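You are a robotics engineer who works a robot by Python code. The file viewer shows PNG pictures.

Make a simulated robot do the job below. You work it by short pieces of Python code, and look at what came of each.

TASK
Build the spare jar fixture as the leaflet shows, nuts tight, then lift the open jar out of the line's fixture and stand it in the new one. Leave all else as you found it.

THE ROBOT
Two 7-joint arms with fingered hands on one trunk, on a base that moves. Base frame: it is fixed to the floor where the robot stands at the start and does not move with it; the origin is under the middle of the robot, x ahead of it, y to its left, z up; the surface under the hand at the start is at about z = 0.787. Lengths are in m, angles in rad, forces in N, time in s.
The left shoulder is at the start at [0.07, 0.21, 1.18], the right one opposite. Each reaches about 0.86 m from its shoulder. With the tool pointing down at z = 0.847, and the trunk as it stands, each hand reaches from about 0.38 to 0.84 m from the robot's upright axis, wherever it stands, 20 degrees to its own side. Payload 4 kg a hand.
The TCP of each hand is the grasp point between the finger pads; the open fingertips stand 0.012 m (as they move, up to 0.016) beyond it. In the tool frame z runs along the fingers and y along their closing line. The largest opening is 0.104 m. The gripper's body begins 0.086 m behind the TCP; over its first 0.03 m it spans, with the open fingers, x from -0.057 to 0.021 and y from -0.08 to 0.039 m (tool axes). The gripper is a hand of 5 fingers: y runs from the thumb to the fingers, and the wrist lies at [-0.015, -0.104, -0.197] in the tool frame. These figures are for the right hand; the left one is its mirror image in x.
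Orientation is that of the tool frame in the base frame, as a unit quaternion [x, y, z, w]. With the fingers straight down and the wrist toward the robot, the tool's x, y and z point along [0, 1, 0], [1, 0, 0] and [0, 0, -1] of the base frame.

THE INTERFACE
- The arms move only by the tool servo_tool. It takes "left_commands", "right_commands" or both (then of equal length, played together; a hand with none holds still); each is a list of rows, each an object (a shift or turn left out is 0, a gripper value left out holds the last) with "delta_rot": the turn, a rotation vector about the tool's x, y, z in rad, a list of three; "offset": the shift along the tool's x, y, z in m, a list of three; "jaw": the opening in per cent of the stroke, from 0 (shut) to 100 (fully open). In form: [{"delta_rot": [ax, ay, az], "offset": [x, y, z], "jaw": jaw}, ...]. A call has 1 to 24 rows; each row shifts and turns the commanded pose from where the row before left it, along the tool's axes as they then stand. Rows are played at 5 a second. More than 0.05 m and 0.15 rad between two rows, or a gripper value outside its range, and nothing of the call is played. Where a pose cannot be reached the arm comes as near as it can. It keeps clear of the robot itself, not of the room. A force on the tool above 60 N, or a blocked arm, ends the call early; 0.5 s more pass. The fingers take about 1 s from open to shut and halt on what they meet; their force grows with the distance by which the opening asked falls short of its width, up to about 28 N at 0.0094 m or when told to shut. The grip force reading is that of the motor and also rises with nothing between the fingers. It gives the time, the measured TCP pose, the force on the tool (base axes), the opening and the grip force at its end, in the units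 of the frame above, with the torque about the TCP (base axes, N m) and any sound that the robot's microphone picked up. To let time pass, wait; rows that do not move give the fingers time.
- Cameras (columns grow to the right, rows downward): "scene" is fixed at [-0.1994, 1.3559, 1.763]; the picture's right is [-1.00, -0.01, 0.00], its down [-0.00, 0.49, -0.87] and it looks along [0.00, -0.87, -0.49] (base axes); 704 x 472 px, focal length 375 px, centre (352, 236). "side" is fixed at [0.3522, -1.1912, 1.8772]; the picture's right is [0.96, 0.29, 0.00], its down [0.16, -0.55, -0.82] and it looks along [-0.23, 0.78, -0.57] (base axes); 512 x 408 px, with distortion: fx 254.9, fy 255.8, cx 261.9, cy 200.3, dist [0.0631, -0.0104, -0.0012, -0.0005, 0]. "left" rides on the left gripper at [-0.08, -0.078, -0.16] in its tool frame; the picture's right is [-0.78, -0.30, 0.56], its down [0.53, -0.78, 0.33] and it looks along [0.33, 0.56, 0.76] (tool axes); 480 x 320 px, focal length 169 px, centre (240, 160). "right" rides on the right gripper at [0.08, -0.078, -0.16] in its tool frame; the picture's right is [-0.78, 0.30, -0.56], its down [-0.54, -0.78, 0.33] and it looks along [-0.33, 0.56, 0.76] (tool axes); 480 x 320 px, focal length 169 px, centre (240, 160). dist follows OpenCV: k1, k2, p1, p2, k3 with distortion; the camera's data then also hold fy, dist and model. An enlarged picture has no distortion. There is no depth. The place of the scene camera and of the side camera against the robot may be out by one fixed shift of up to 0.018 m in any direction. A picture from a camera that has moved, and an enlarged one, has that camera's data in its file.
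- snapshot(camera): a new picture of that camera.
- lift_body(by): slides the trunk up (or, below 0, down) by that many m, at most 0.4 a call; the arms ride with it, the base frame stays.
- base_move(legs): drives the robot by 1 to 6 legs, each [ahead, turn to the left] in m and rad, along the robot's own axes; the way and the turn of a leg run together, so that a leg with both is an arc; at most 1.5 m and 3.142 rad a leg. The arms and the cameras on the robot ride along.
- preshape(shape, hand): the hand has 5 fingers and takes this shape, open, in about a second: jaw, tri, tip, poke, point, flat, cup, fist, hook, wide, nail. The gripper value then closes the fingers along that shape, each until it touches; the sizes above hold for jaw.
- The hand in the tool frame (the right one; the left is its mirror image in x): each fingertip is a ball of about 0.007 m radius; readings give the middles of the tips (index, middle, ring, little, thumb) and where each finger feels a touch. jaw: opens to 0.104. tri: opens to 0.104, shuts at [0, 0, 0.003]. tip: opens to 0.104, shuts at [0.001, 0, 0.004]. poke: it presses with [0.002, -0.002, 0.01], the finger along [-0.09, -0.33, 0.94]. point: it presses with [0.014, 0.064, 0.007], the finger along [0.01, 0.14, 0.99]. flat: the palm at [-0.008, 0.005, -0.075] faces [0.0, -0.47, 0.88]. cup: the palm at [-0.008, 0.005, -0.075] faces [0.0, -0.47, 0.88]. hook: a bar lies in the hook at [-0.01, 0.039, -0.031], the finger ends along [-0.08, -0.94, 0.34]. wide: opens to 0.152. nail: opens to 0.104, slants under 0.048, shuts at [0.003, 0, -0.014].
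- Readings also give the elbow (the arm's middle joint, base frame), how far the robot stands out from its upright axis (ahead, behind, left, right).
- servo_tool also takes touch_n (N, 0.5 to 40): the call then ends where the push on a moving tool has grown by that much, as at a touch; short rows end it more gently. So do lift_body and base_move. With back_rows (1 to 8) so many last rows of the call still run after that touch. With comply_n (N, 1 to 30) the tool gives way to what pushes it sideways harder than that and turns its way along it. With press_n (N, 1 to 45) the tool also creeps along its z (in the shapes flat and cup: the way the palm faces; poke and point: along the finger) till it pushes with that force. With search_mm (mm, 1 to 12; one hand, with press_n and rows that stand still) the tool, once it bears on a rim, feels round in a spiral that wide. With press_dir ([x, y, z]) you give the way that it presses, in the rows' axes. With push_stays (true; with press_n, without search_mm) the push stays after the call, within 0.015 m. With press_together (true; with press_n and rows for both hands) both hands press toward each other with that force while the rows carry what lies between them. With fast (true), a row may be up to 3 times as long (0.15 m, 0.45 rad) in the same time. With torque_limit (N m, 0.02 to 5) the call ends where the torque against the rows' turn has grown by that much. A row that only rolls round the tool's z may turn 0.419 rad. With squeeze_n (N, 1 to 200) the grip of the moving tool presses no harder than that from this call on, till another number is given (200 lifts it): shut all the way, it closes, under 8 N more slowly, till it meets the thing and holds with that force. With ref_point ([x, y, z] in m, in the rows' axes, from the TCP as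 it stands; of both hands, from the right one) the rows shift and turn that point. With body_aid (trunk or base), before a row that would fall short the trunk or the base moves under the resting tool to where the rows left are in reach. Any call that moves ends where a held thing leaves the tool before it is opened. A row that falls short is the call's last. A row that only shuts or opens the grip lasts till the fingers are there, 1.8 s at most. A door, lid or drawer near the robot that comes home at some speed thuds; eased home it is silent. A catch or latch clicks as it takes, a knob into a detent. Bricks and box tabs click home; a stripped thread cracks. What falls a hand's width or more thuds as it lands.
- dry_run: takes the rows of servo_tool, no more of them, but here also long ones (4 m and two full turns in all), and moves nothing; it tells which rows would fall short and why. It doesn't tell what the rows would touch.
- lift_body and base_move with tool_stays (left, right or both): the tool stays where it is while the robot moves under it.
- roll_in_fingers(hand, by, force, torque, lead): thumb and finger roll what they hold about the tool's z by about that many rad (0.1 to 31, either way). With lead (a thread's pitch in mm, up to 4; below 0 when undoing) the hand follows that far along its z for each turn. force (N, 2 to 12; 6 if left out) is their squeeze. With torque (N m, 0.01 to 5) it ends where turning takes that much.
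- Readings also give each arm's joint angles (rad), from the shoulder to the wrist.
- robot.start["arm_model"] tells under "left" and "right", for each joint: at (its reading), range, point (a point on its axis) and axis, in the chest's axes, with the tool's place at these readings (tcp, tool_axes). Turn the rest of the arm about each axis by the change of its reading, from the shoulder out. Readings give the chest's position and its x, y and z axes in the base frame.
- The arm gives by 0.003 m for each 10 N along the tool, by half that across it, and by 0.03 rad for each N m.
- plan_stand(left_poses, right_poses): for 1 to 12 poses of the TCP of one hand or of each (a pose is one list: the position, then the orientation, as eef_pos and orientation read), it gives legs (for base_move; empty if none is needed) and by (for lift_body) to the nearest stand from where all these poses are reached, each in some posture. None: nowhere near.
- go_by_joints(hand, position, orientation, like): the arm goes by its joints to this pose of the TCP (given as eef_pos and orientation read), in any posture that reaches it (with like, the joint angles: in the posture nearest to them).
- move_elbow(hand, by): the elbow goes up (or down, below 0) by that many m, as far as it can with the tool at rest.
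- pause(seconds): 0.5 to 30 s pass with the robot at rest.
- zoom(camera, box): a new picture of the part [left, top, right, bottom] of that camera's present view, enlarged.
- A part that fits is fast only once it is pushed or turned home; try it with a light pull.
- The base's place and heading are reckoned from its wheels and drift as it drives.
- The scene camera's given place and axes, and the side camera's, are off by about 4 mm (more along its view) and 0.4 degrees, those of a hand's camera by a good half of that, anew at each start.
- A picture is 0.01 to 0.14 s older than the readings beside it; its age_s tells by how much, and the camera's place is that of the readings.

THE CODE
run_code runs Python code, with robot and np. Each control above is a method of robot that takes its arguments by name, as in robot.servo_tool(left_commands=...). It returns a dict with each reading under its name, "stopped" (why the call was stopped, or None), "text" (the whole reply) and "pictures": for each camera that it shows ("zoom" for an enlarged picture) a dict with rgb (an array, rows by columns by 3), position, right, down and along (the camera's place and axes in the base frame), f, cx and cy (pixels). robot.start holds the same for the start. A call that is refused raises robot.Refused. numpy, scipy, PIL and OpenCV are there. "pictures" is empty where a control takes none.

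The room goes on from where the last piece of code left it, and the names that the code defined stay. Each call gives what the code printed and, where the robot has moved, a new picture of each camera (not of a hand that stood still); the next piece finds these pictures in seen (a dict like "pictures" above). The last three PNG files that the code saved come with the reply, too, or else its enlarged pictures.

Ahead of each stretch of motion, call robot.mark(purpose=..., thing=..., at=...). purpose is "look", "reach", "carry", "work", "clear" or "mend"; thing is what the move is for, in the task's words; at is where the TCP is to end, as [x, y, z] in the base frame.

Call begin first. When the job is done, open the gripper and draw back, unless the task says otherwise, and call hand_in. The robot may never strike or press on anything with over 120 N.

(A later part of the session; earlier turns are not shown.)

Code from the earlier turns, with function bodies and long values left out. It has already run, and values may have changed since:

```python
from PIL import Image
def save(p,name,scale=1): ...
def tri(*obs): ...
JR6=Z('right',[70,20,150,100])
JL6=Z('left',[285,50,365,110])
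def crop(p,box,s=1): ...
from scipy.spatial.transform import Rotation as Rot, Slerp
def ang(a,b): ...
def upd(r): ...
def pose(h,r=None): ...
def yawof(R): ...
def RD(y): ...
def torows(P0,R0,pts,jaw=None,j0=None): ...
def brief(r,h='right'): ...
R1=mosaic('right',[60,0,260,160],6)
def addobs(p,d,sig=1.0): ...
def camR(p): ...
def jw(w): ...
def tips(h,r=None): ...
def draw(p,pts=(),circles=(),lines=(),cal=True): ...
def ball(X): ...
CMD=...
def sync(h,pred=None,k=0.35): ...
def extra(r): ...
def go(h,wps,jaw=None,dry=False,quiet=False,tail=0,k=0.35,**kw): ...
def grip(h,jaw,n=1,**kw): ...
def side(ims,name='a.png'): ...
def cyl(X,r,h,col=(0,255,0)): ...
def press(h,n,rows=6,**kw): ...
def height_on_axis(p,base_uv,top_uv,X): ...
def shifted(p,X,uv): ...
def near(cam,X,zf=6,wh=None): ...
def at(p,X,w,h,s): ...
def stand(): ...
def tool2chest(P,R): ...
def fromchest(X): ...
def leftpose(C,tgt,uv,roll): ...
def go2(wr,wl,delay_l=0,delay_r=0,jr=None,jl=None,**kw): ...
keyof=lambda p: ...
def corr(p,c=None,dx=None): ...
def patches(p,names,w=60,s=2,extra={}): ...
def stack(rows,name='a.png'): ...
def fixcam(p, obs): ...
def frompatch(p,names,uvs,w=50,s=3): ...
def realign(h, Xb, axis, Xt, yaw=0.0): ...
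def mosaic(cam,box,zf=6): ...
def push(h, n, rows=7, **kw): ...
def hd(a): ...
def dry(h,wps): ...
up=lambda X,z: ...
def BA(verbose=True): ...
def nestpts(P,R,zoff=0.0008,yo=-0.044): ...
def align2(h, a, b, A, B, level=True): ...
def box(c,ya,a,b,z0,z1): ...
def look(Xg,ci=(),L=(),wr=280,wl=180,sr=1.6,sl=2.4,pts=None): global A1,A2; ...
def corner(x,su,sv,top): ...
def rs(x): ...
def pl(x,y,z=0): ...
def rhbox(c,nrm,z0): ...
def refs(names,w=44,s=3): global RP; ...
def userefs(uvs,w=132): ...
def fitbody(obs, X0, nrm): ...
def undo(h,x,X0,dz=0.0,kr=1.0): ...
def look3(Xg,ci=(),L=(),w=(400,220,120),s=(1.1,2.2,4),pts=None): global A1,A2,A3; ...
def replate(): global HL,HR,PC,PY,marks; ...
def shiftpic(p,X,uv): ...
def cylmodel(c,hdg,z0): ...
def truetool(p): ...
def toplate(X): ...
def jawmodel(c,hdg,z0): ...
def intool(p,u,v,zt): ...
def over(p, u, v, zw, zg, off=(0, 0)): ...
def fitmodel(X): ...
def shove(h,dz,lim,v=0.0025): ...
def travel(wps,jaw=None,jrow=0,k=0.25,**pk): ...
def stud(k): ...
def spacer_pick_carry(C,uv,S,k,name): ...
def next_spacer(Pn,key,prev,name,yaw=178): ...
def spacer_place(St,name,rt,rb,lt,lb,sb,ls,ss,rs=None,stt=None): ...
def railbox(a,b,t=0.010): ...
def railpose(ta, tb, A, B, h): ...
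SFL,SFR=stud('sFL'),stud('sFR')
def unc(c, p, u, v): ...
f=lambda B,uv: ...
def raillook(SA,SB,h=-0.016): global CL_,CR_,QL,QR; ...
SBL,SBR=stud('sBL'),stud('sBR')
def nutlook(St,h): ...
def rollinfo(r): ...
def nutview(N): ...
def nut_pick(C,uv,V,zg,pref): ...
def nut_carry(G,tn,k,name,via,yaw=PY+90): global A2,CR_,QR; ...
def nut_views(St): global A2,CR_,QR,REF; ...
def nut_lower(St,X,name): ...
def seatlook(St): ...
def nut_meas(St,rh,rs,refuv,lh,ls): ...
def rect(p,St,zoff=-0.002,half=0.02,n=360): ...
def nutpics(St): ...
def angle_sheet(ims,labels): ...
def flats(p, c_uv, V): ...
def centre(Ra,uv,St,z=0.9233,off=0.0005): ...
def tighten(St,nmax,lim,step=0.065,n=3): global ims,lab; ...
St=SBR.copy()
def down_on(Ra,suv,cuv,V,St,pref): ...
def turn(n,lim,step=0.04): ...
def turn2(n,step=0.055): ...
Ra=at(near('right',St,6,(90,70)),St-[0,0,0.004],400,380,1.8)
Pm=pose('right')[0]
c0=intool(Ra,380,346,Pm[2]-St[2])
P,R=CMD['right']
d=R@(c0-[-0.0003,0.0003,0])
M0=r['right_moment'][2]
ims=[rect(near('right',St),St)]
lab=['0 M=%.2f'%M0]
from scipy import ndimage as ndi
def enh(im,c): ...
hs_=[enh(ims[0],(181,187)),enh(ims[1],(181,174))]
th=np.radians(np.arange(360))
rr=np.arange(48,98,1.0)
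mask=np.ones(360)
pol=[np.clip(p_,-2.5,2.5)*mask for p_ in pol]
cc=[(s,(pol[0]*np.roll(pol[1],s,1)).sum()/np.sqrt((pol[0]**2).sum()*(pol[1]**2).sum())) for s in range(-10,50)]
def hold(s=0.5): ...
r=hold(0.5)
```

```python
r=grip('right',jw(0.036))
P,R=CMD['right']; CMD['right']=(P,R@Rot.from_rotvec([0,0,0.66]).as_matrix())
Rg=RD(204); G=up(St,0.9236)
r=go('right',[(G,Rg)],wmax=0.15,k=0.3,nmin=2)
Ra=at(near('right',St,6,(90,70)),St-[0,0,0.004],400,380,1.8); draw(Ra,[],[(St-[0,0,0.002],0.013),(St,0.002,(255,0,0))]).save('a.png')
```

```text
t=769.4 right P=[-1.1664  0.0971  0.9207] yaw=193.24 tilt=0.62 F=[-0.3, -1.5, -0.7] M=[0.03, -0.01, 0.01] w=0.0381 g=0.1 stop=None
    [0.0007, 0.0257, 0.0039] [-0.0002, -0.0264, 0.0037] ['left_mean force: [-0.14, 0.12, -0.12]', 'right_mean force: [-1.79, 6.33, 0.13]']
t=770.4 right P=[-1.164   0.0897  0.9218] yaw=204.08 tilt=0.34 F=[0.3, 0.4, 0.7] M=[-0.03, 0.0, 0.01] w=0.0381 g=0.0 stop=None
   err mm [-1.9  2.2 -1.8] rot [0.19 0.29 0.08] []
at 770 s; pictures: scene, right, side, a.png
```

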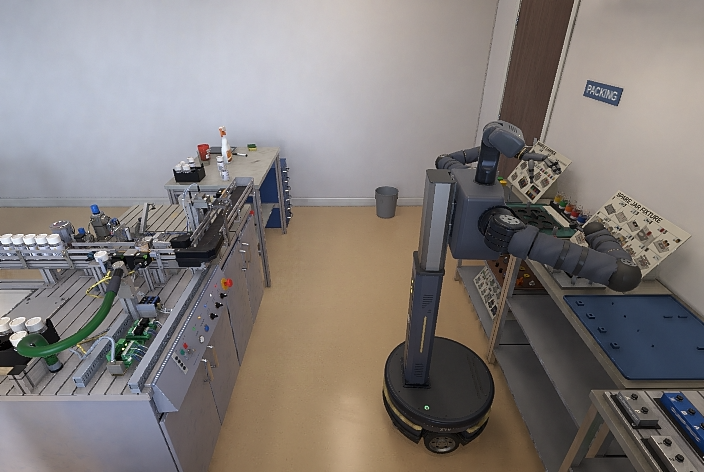

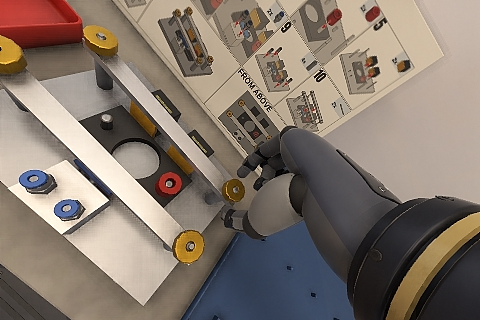

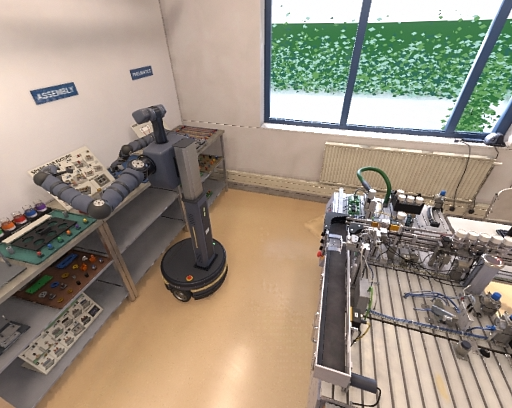

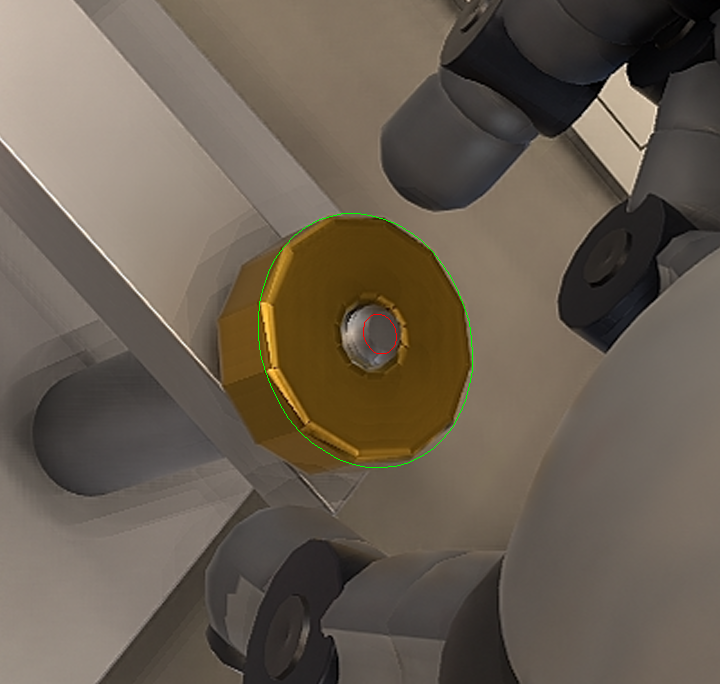

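```python
fl=flats(Ra,(374,336),[(332,218),(388,221),(437,256),(466,313),(471,371),(451,423),(410,456),(358,457),(305,425),(270,369),(261,302),(287,247)]); print(fl)
Pm=pose('right')[0]; c0=intool(Ra,381,334,Pm[2]-St[2]); print(np.round(c0*1000,1))
P,R=CMD['right']; d=R@(c0-[-0.0006,0.0003,0]); d[2]=0.0008
r=go('right',[(P+d,None)],k=0,quiet=True); CMD['right']=(up(St,0.9228),R)
r=grip('right',0,squeeze_n=200); M0=r['right_moment'][2]
ims=[rect(near('right',St),St)]; lab=['0 M=%.2f'%M0]
def slow(n,step=0.014):
    r=turn2(n,step); print('    tips',r['right_fingertips'][0],r['right_fingertips'][4]); return r
for i in range(3):
    r=slow(8)
    if np.hypot(*r['right_ft_force'][:2])>7 or r['right_moment'][2]>0.3: break
```

```text
21.98614100556056
[ 2.3 -1.4 -3.9]
t=773.0 right P=[-1.161   0.0882  0.9235] yaw=204.08 tilt=0.23 F=[0.5, 0.8, -0.8] M=[-0.04, 0.01, 0.01] w=0.0194 g=27.4 stop=None
    [0.0004, 0.018, 0.0034] [-0.0002, -0.0167, 0.0015] ['left_mean force: [-0.15, 0.09, -0.09]', 'right_mean force: [-0.09, -0.06, -0.06]', 'right_touch: [[0.0001, 0.014, 0.0031], -, -, -, [0.0013, -0.0115, 0.0024]]']
t=775.0 right P=[-1.1607  0.0868  0.9238] yaw=197.66 tilt=0.16 F=[1.5, -1.6, -1.8] M=[-0.03, 0.02, 0.1] w=0.0187 g=28.4 stop=None
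    [[-0.0004, 0.012, 0.0029], None, None, None, [-0.001, -0.0121, 0.0025]] []
    tips [-0.001, 0.0176, 0.0026] [-0.002, -0.0168, 0.0022]
t=776.8 right P=[-1.1607  0.0863  0.9237] yaw=191.61 tilt=0.26 F=[1.9, -0.5, 0.2] M=[-0.04, 0.03, 0.19] w=0.0189 g=27.8 stop=None
    [[-0.0007, 0.013, 0.0027], None, None, None, [-0.0016, -0.0121, 0.0015]] []
    tips [-0.001, 0.0176, 0.0026] [-0.002, -0.0168, 0.0022]
t=778.5 right P=[-1.1606  0.0863  0.9238] yaw=185.59 tilt=0.23 F=[-1.1, -0.6, 0.2] M=[-0.04, 0.07, 0.25] w=0.0186 g=27.9 stop=None
    [[0.0003, 0.0135, 0.0045], None, None, None, [-0.0012, -0.0117, 0.0022]] []
    tips [-0.0002, 0.0172, 0.004] [-0.002, -0.0168, 0.0022]
at 779 s; pictures: scene, right, side, a.png
```

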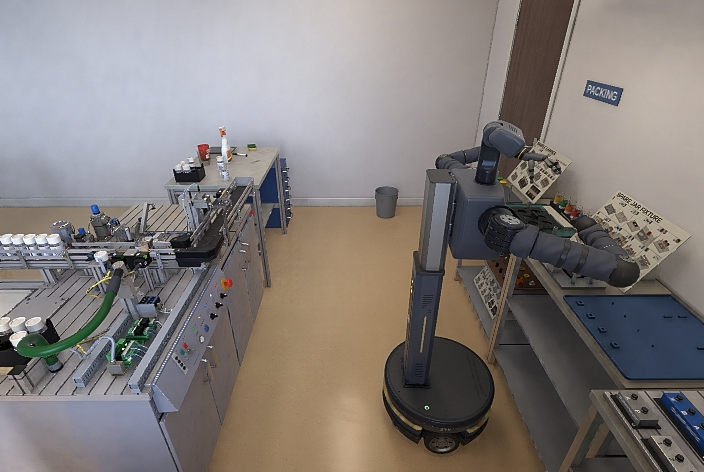

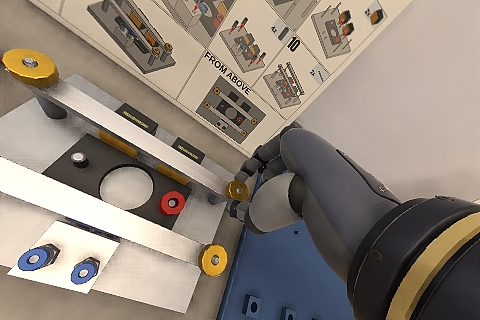

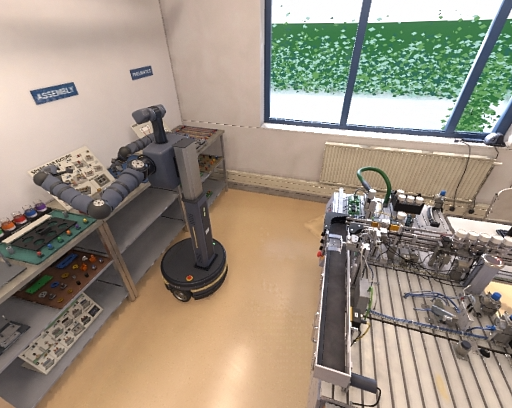

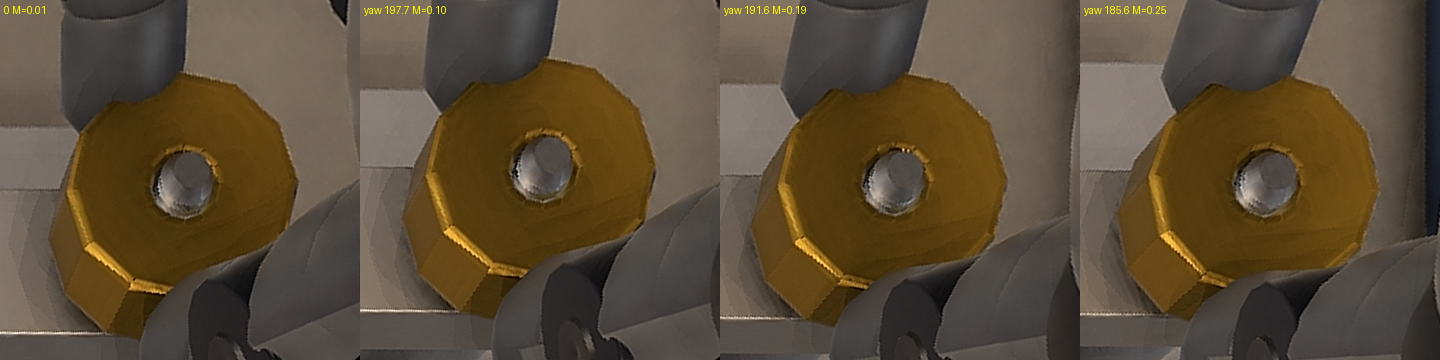

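```python
Mx=0.25
for i in range(5):
    r=slow(7); M=r['right_moment'][2]
    if np.hypot(*r['right_ft_force'][:2])>6 or M>0.37 or M<Mx-0.08: break
    Mx=max(Mx,M)
```

```text
t=780.0 right P=[-1.1695  0.0859  0.9232] yaw=181.13 tilt=0.58 F=[-12.0, -4.5, -2.7] M=[0.01, 0.01, 0.01] w=0.0111 g=27.8 stop=stopped in row 6 (right hand): the held thing left the tool; the commanded pose is now the measured one
    [[0.0036, 0.008, -0.0018], None, None, None, None] []
    tips [0.001, 0.0082, 0.0015] [0.0115, 0.0129, -0.0082]
at 781 s; pictures: scene, right, side, a.png
```

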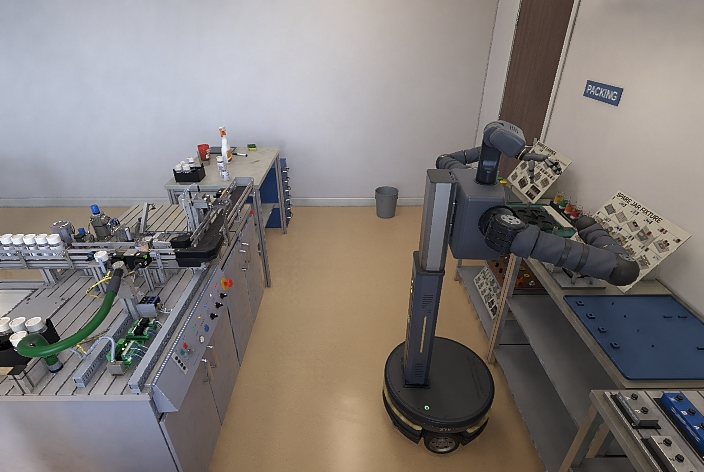

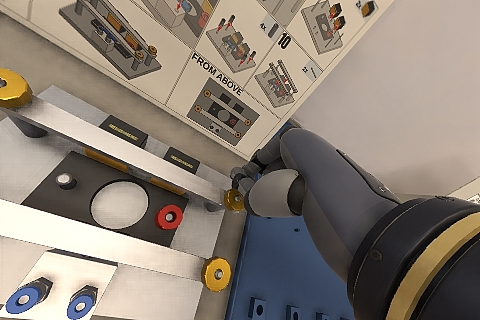

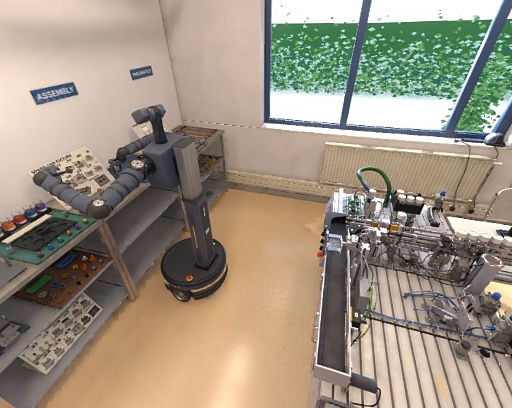

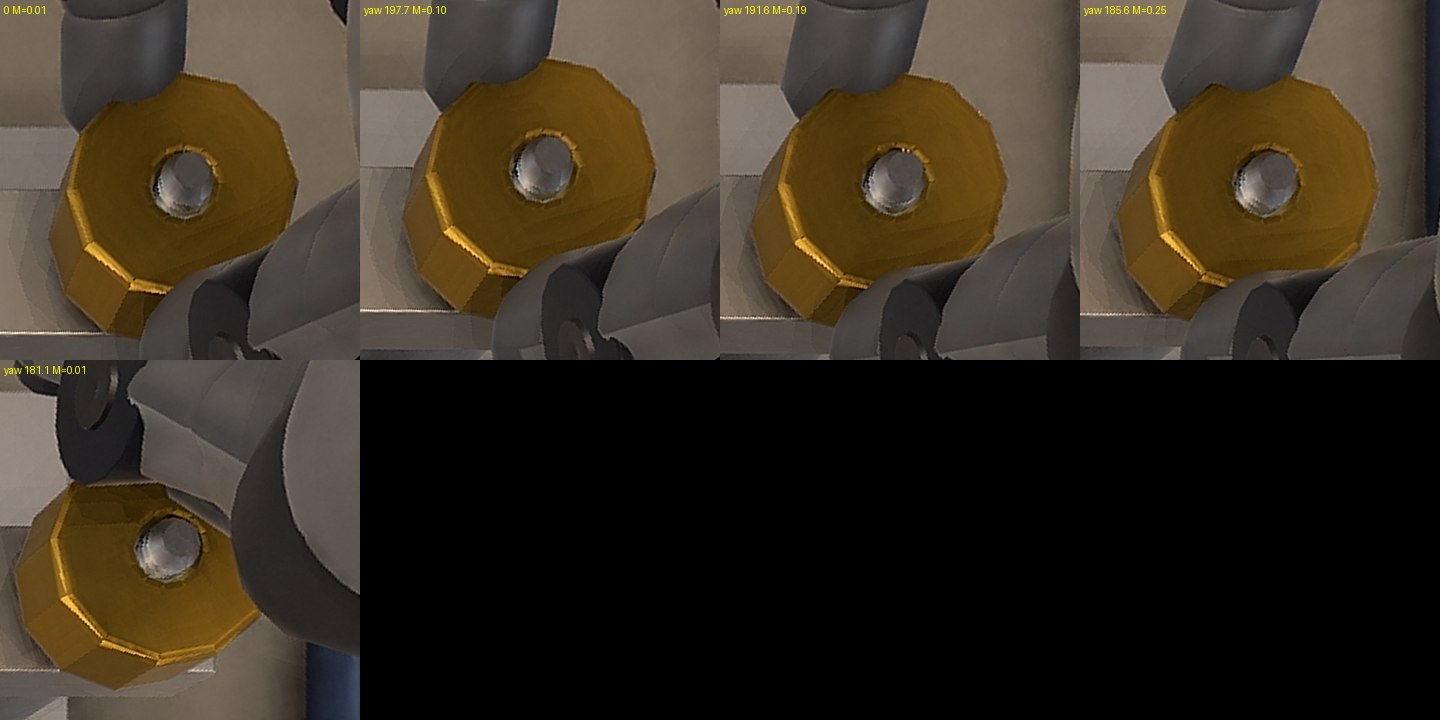

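```python
P,R=pose('right'); CMD['right']=(P,R)
robot.mark(purpose='mend',thing='nut 1, grip anew',at=up(St,0.921).tolist())
r=go('right',[(P+[-0.003,0,0.004],None),(P+[-0.002,0,0.022],None)],vmax=0.01,blend=0.002,k=1.0)
if r['stopped']:
    P2,_=pose('right')
    if P2[2]<0.94: r=go('right',[(up(P2,0.945),None)],vmax=0.012,k=1.0)
Rg=RD(196.5)
r=go('right',[(up(St,0.945),Rg)],jaw=jw(0.036),nmin=5,k=0.5)
Ra=at(near('right',St,6,(90,70)),St-[0,0,0.004],400,380,1.8); draw(Ra,[],[(St-[0,0,0.002],0.013),(St,0.002,(255,0,0))]).save('a.png'); print(r['right_fingertips'])
```

```text
t=784.2 right P=[-1.1674  0.0858  0.9457] yaw=181.38 tilt=0.36 F=[-0.5, 0.7, -0.3] M=[0.01, -0.01, 0.02] w=0.0 g=28.0 stop=None
   err mm [ 4.1 -0.1  0.5] rot [ 0.16 -0.16  0.24] []
t=785.7 right P=[-1.1621  0.0876  0.947 ] yaw=196.51 tilt=0.41 F=[0.1, 1.1, -0.2] M=[-0.02, 0.0, -0.03] w=0.0355 g=0.0 stop=None
   err mm [-0.   0.1  2. ] rot [0.02 0.41 0.01] []
[[-0.0005, 0.026, 0.0041], [-0.0088, -0.0038, -0.0477], [-0.0256, -0.0068, -0.0558], [-0.0365, -0.0079, -0.0618], [-0.0004, -0.0261, 0.0023]]
at 786 s; pictures: scene, right, side, a.png
```

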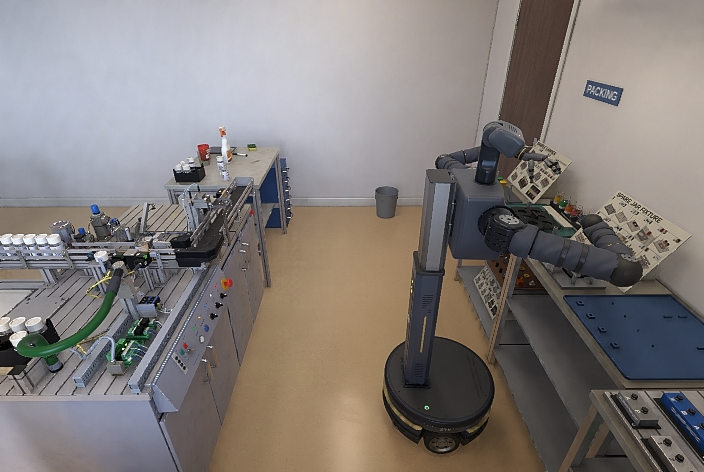

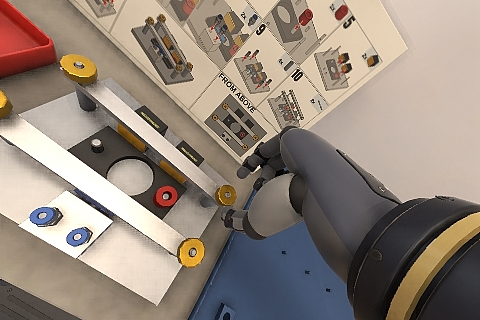

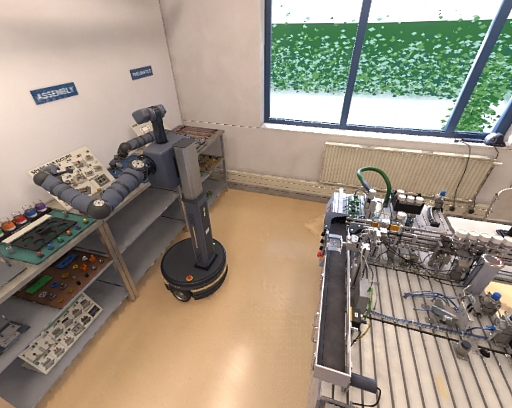

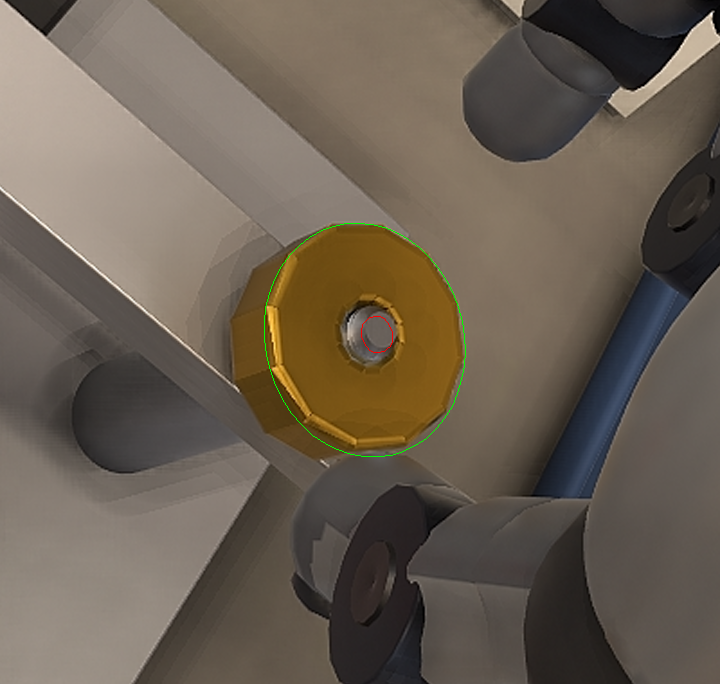

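```python
def pinch_down(Ra,suv,cuv,V,St,pref=196,z=0.9203):
    global ims,lab
    fl=flats(Ra,cuv,V); yw=min([fl+2+30*k for k in range(4,9)],key=lambda y:abs(y-pref)); print('flats',round(fl,1),'yaw',round(yw,1))
    Pm=pose('right')[0]; c0=intool(Ra,*suv,Pm[2]-St[2]); print('stud in tool',np.round(c0*1000,1))
    P,R=CMD['right']; Xs=P+R@c0; Rg=RD(yw); G=up(Xs-Rg@np.array([-0.0005,0.0003,0]),z)
    r=go('right',[(up(G,0.939),Rg),(G,None)],vmax=0.009,wmax=0.08,k=0,blend=0.002); CMD['right']=(up(St,z),Rg)
    r=grip('right',0,squeeze_n=200)
    ims=[rect(near('right',St),St)]; lab=['0 M=%.2f'%r['right_moment'][2]]
def slow_to(lim,first=16,nmax=6,n=7):
    r=slow(first); Mx=M=r['right_moment'][2]
    for i in range(nmax):
        if r['stopped'] or np.hypot(*r['right_ft_force'][:2])>6 or M>=lim or M<Mx-0.08: break
        Mx=max(Mx,M); r=slow(n); M=r['right_moment'][2]
    return r
pinch_down(Ra,(378,332),(371,334),[(334,225),(385,227),(433,256),(459,306),(463,363),(444,410),(405,443),(355,446),(305,417),(272,367),(267,305),(291,254)],St)
robot.mark(purpose='work',thing='nut 1, tighten',at=CMD['right'][0].tolist())
r=slow_to(0.34)
```

```text
flats 15.0 yaw 197.0
stud in tool [-2.2 -0.3 21.3]
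t=787.1 right P=[-1.1613  0.0887  0.9189] yaw=196.99 tilt=0.26 F=[0.6, -0.1, 0.3] M=[-0.01, -0.01, -0.01] w=0.0355 g=0.0 stop=None
   err mm [ 0.8 -0.7 -1.4] rot [ 0.04  0.25 -0.03] []
t=788.6 right P=[-1.1623  0.0891  0.919 ] yaw=196.83 tilt=0.51 F=[-2.5, -0.3, -1.2] M=[0.05, 0.01, 0.02] w=0.0169 g=28.2 stop=None
    [0.0003, 0.0155, 0.0038] [-0.0003, -0.0172, 0.002] ['left_mean force: [-0.04, -0.16, 0.05]', 'right_mean force: [-1.29, -0.31, 0.0]', 'right_touch: [[-0.0002, 0.0131, 0.0037], -, -, -, [0.0002, -0.0128, 0.0021]]']
t=792.2 right P=[-1.1621  0.088   0.9198] yaw=184.54 tilt=0.36 F=[-2.7, -0.9, 0.0] M=[-0.04, 0.06, 0.16] w=0.0162 g=28.0 stop=None
    [[0.0002, 0.0119, 0.004], None, None, None, [-0.0018, -0.0133, 0.0024]] []
    tips [0.0016, 0.0162, 0.0041] [-0.0028, -0.0169, 0.0027]
t=793.8 right P=[-1.1621  0.0883  0.9196] yaw=179.11 tilt=0.36 F=[-1.8, -0.4, -0.6] M=[-0.01, 0.03, 0.28] w=0.0161 g=27.9 stop=None
    [[-0.0001, 0.0128, 0.0045], None, None, None, [-0.0005, -0.0133, 0.002]] []
    tips [0.0016, 0.0162, 0.0041] [-0.0015, -0.017, 0.0019]
t=795.6 right P=[-1.1612  0.0931  0.9193] yaw=173.27 tilt=0.36 F=[2.7, 8.8, 1.0] M=[0.05, 0.06, 0.18] w=0.0152 g=28.3 stop=None
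    [[0.0015, 0.0109, 0.0039], None, None, None, [0.0025, -0.0134, 0.002]] []
    tips [0.0002, 0.015, 0.0044] [0.0011, -0.0172, 0.0019]
at 796 s; pictures: scene, right, side, a.png
```

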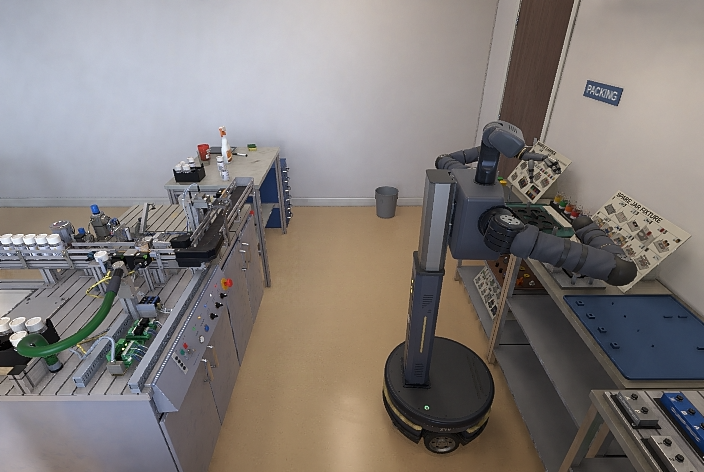

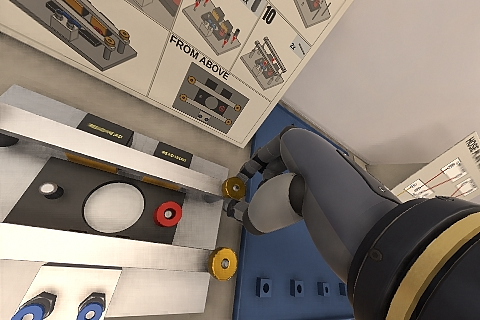

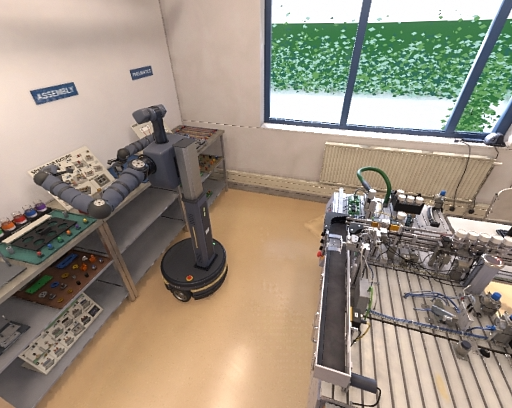

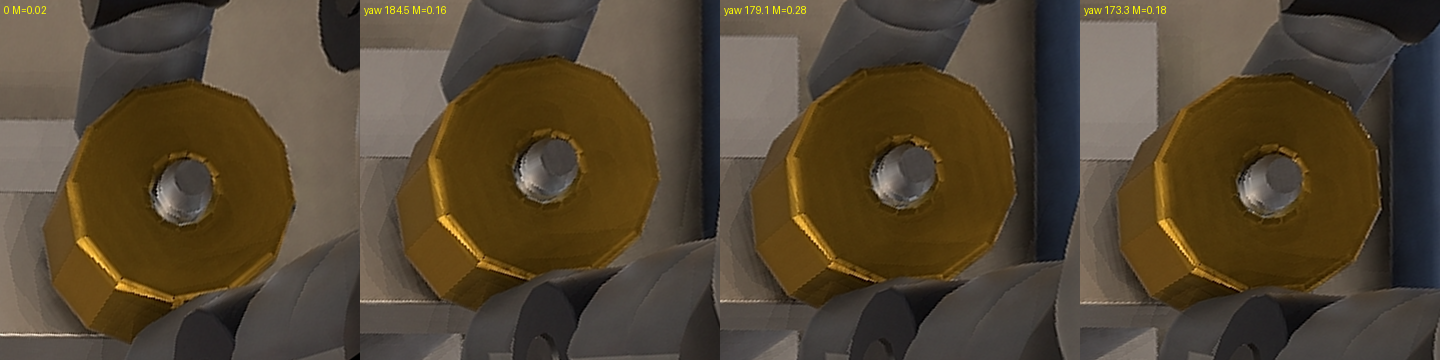

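```python
robot.mark(purpose='clear',thing='nut 1',at=up(St,0.99).tolist())
r=grip('right',jw(0.04))
P,R=CMD['right']
r=go('right',[(up(P,0.96),None),(np.array([-1.13,0.085,1.0]),RD(181))],blend=0.012,k=1.0)
QR=mosaic('right',[40,80,280,290],6); save(QR,'b.png',0.8)
angle_sheet([rect(QR,s_,zoff=-0.0022) for s_ in(SFL,SBL,SFR,SBR)],['FL nut4 (was 20)','BL nut3 (was 18)','FR nut2 (was 14)','BR nut1 (was 18.5)'])
```

```text
t=797.6 right P=[-1.1624  0.0918  0.9167] yaw=173.27 tilt=0.36 F=[-0.1, -0.6, -0.4] M=[0.03, 0.03, 0.01] w=0.0423 g=0.0 stop=None
    [0.0003, 0.0276, 0.0039] [0.0004, -0.0277, 0.0027] ['left_mean force: [-0.31, 0.2, -0.05]', 'right_mean force: [-1.95, 10.14, 0.42]']
t=798.9 right P=[-1.1299  0.0861  1.0001] yaw=181.30 tilt=0.47 F=[-0.1, 0.4, 0.6] M=[-0.01, -0.01, -0.02] w=0.0423 g=0.0 stop=None
   err mm [0.1 1.1 0.1] rot [-0.25  0.4   0.3 ] []
at 799 s; pictures: scene, right, side, b.png, a.png
```

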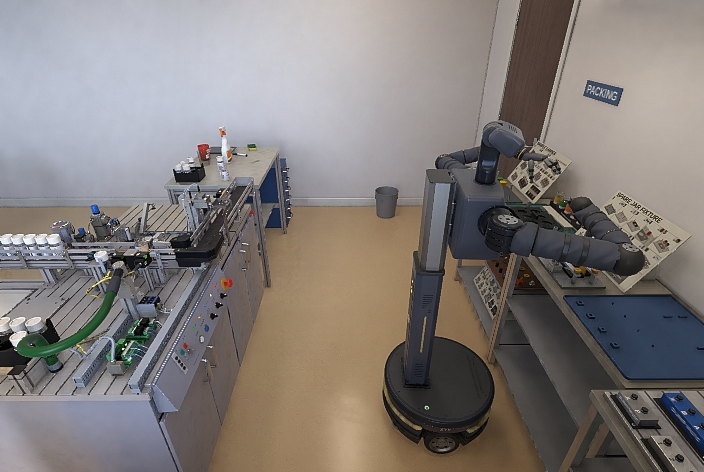

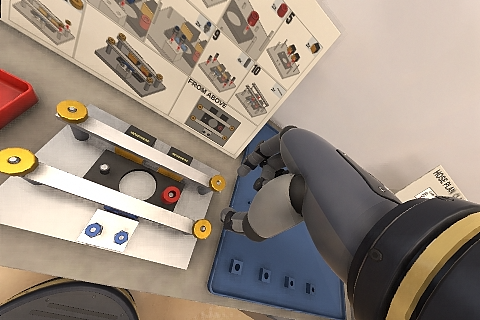

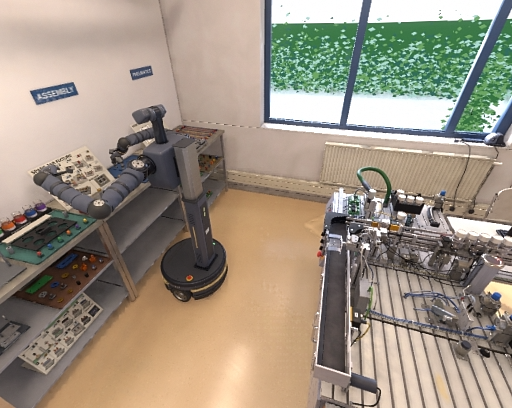

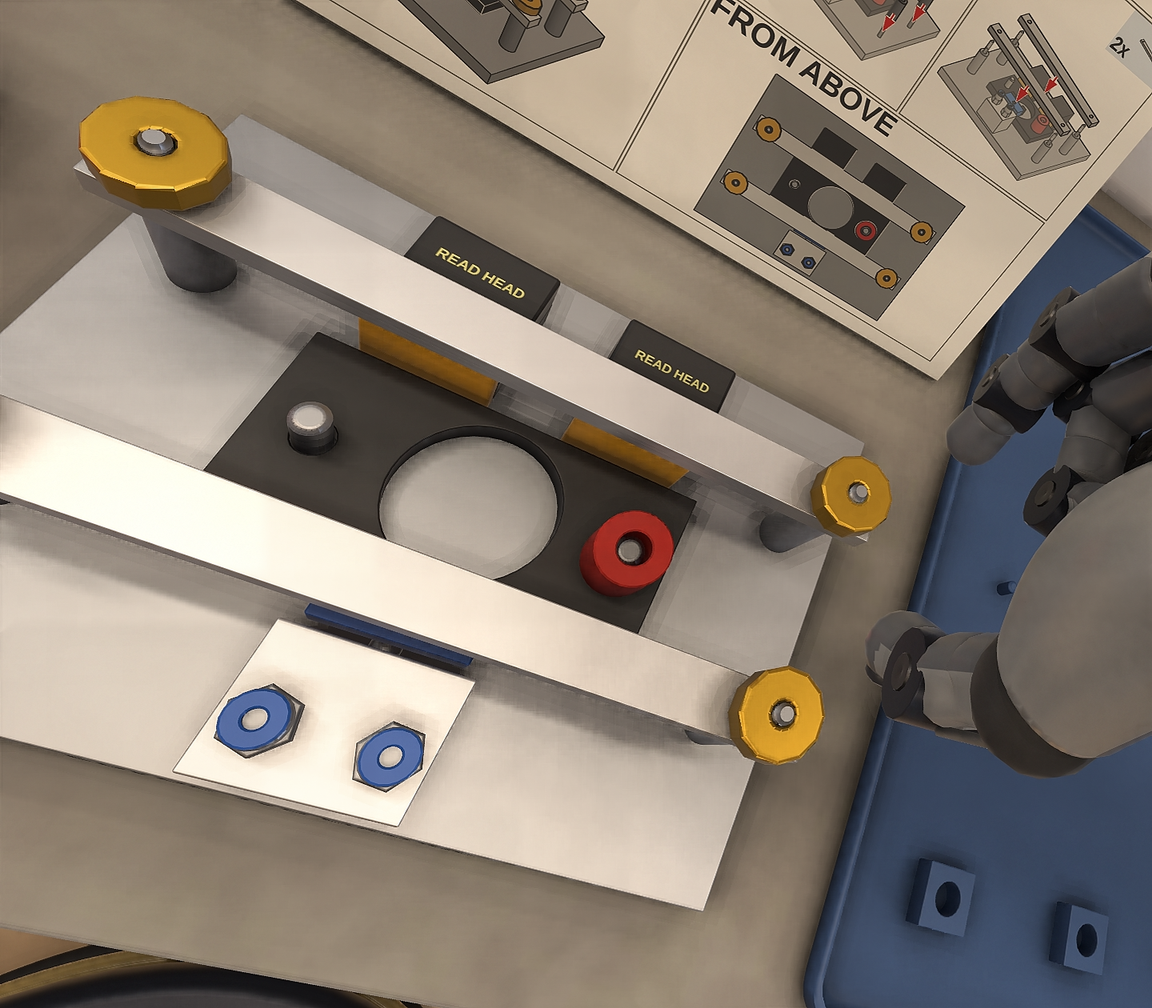

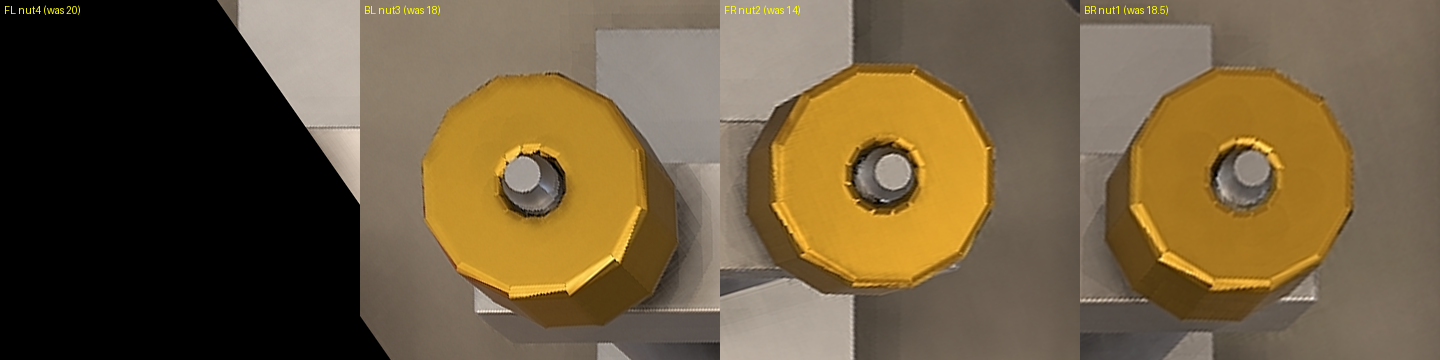

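```python
for nm in('R0','L0','R1','JR6','JL6'):
    p=globals()[nm]; print(nm,p['rgb'].shape,np.round(p['position'],3),round(p['f']))
save(JR6,'a.png'); save(JL6,'b.png'); save(R1,'c.png')
```

```text
Traceback (most recent call last):
  File "code214", line 2, in <module>
    p=globals()[nm]; print(nm,p['rgb'].shape,np.round(p['position'],3),round(p['f']))
                              ~^^^^^^^
IndexError: only integers, slices (`:`), ellipsis (`...`), numpy.newaxis (`None`) and integer or boolean arrays are valid indices
at 799 s; pictures: none, as the robot has not moved
```

```python
save(R1,'a.png'); side([Image.fromarray(JR6['rgb']).resize((840,560),Image.LANCZOS),Image.fromarray(JL6['rgb']).resize((840,560),Image.LANCZOS)],'b.png')
SCm=mosaic('scene',[60,160,290,400],6); save(SCm,'c.png',0.9)
```

```text
at 799 s; pictures: a.png, b.png, c.png
```

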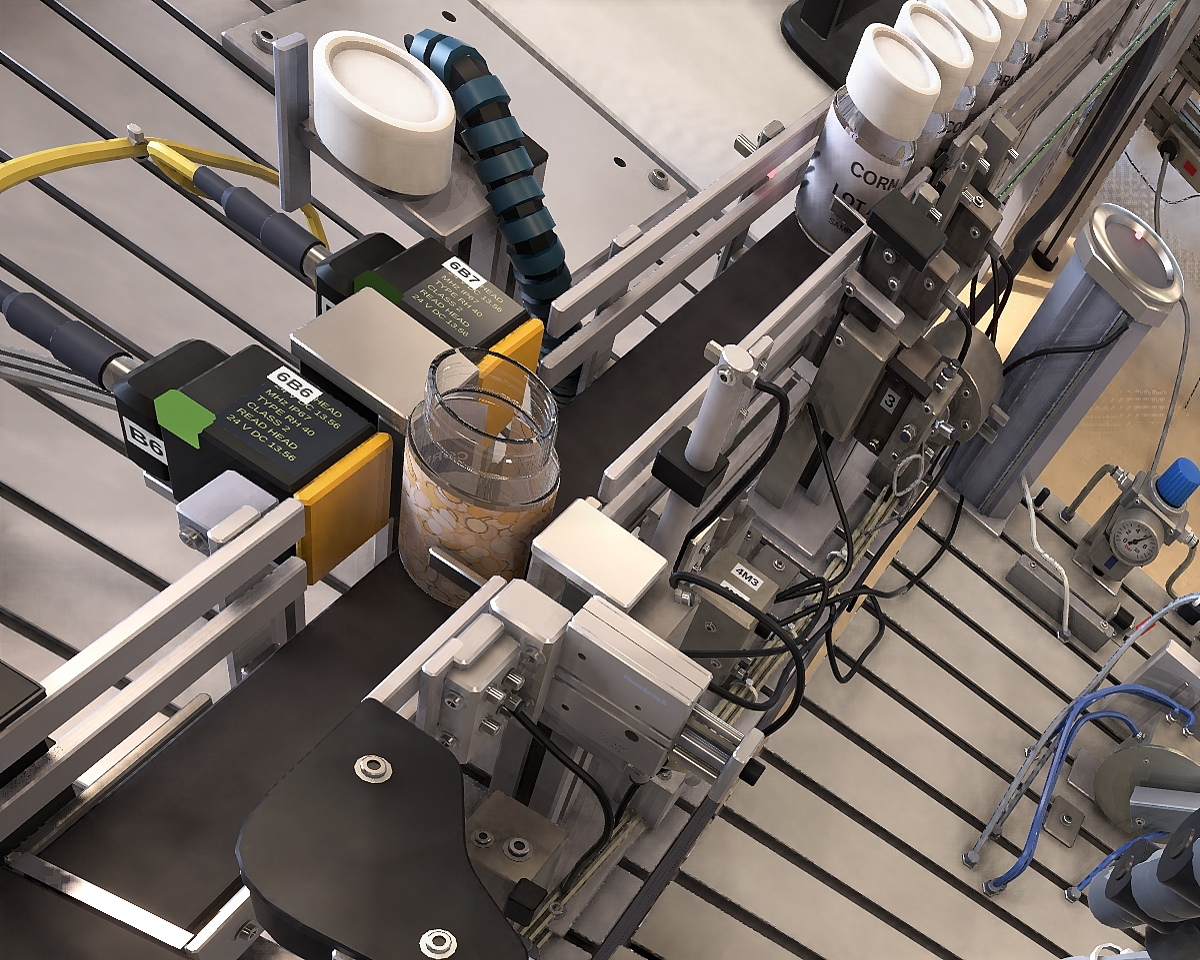

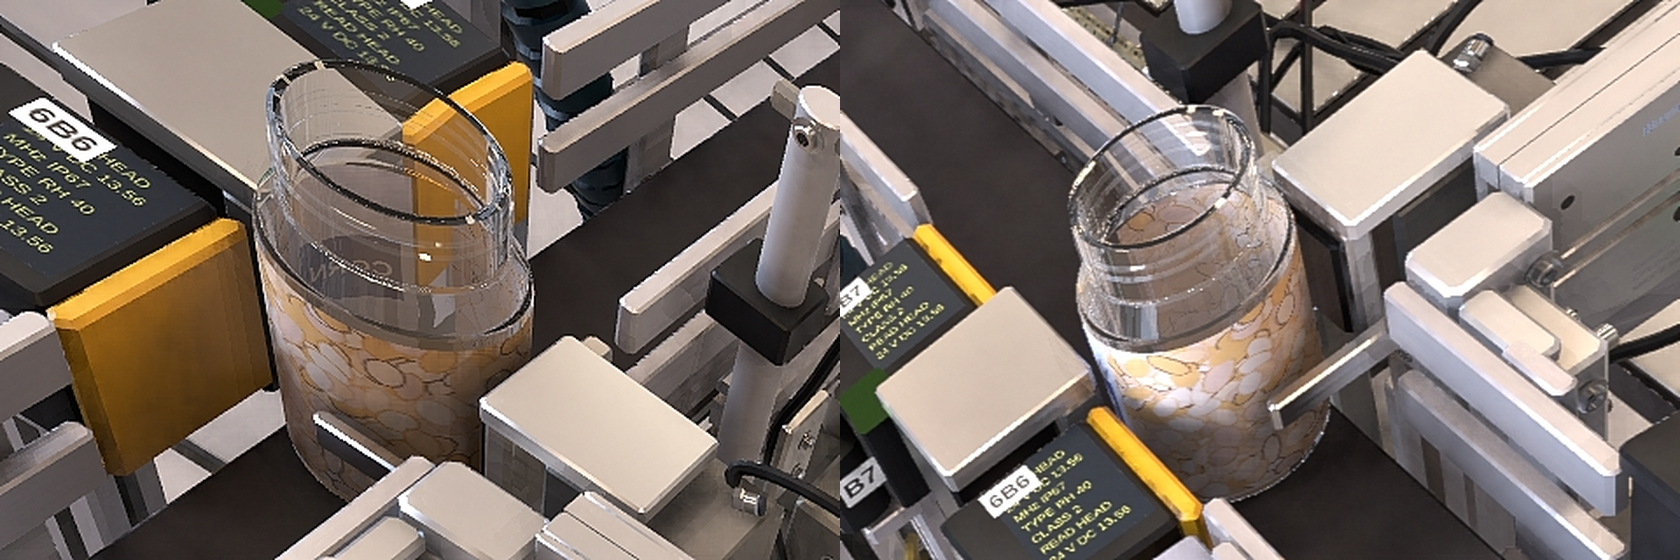

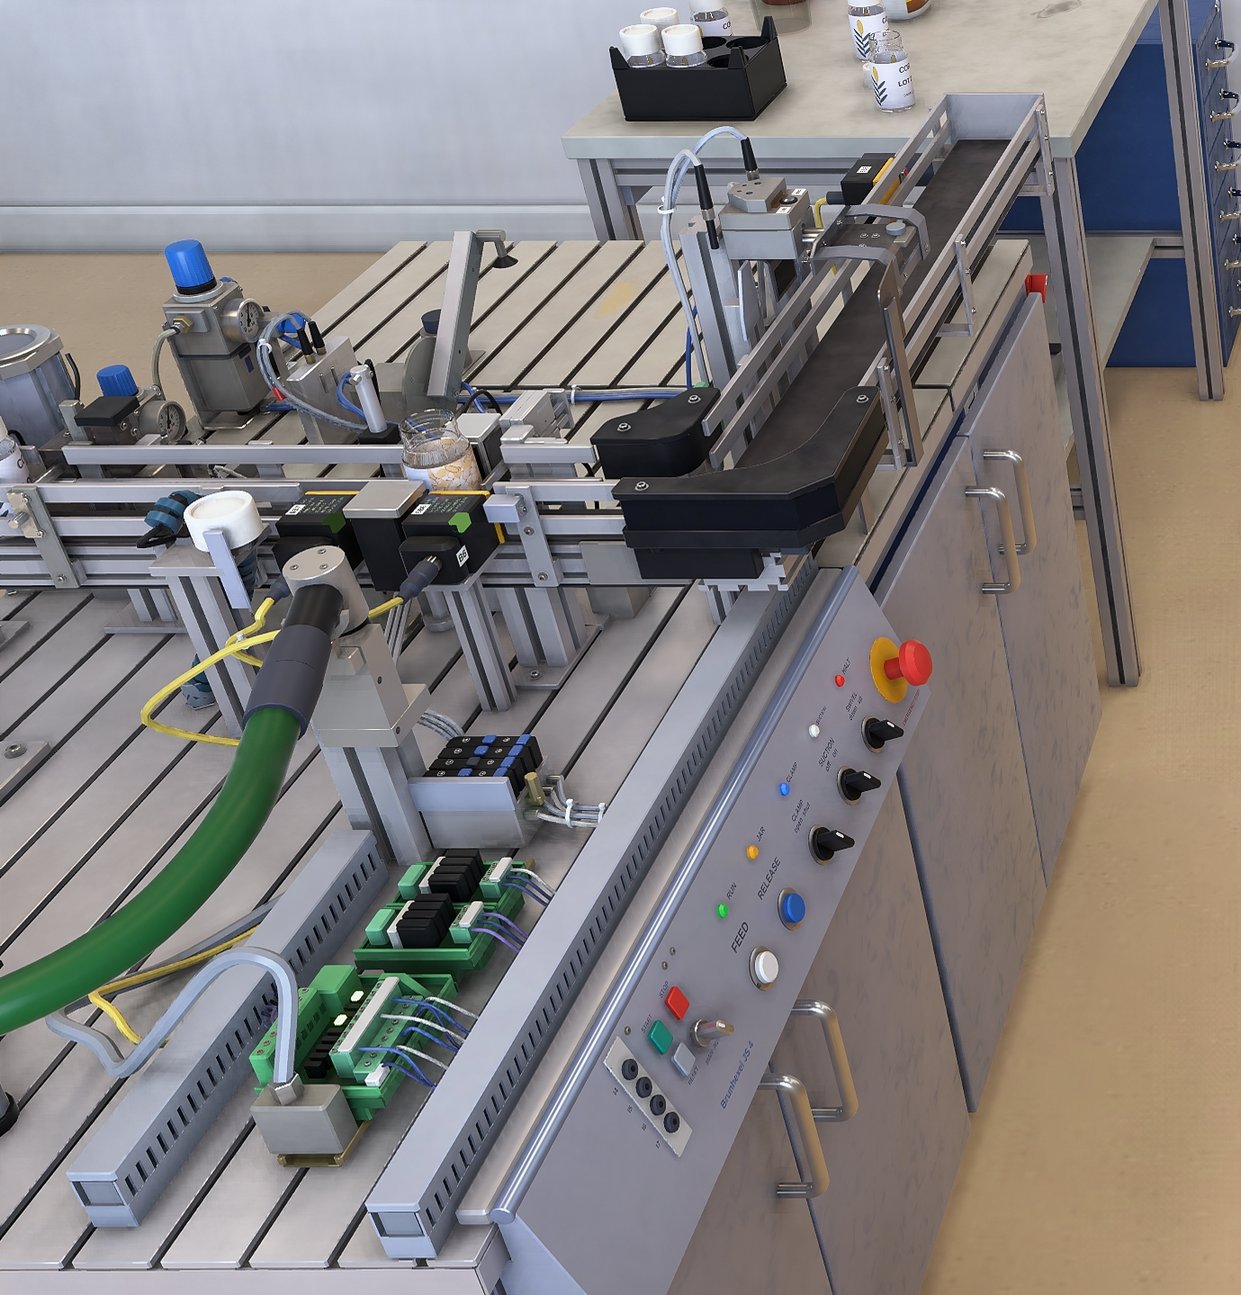

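```python
save(crop(SCm,[760,690,1060,1040],3),'a.png')
print(R1.keys(), JR6.keys())
def mk(p,cam): q=dict(p); q['cam']=cam; return q
JRc,JLc,R1c=mk(JR6,'right'),mk(JL6,'left'),mk(R1,'right')
s=840/480
Xm,e=tri((corr(JRc),391/s,143/s),(corr(JLc),(1165-840)/s,177/s),(corr(R1c),491,396)); print(np.round(Xm,4),np.round(e,4))
ci=[(Xm,0.018),(Xm-[0,0,0.014],0.018),(Xm-[0,0,0.022],0.023,(255,0,0)),(Xm-[0,0,0.075],0.023,(255,0,0))]
big=lambda p,k: crop(p,[0,0,p['rgb'].shape[1],p['rgb'].shape[0]],k)
side([draw(crop(JRc,[120,10,340,320],2.4),[Xm],ci),draw(crop(JLc,[100,30,320,320],2.4),[Xm],ci),draw(crop(R1c,[370,320,600,630],2.3),[Xm],ci)],'b.png')
```

```text
dict_keys(['position', 'right', 'down', 'along', 'f', 'cx', 'cy', 'age_s', 'rgb']) dict_keys(['position', 'right', 'down', 'along', 'f', 'cx', 'cy', 'age_s', 'rgb'])
[0.6704 0.0288 0.9973] [0.0003 0.0004 0.0005]
at 799 s; pictures: a.png, b.png
```

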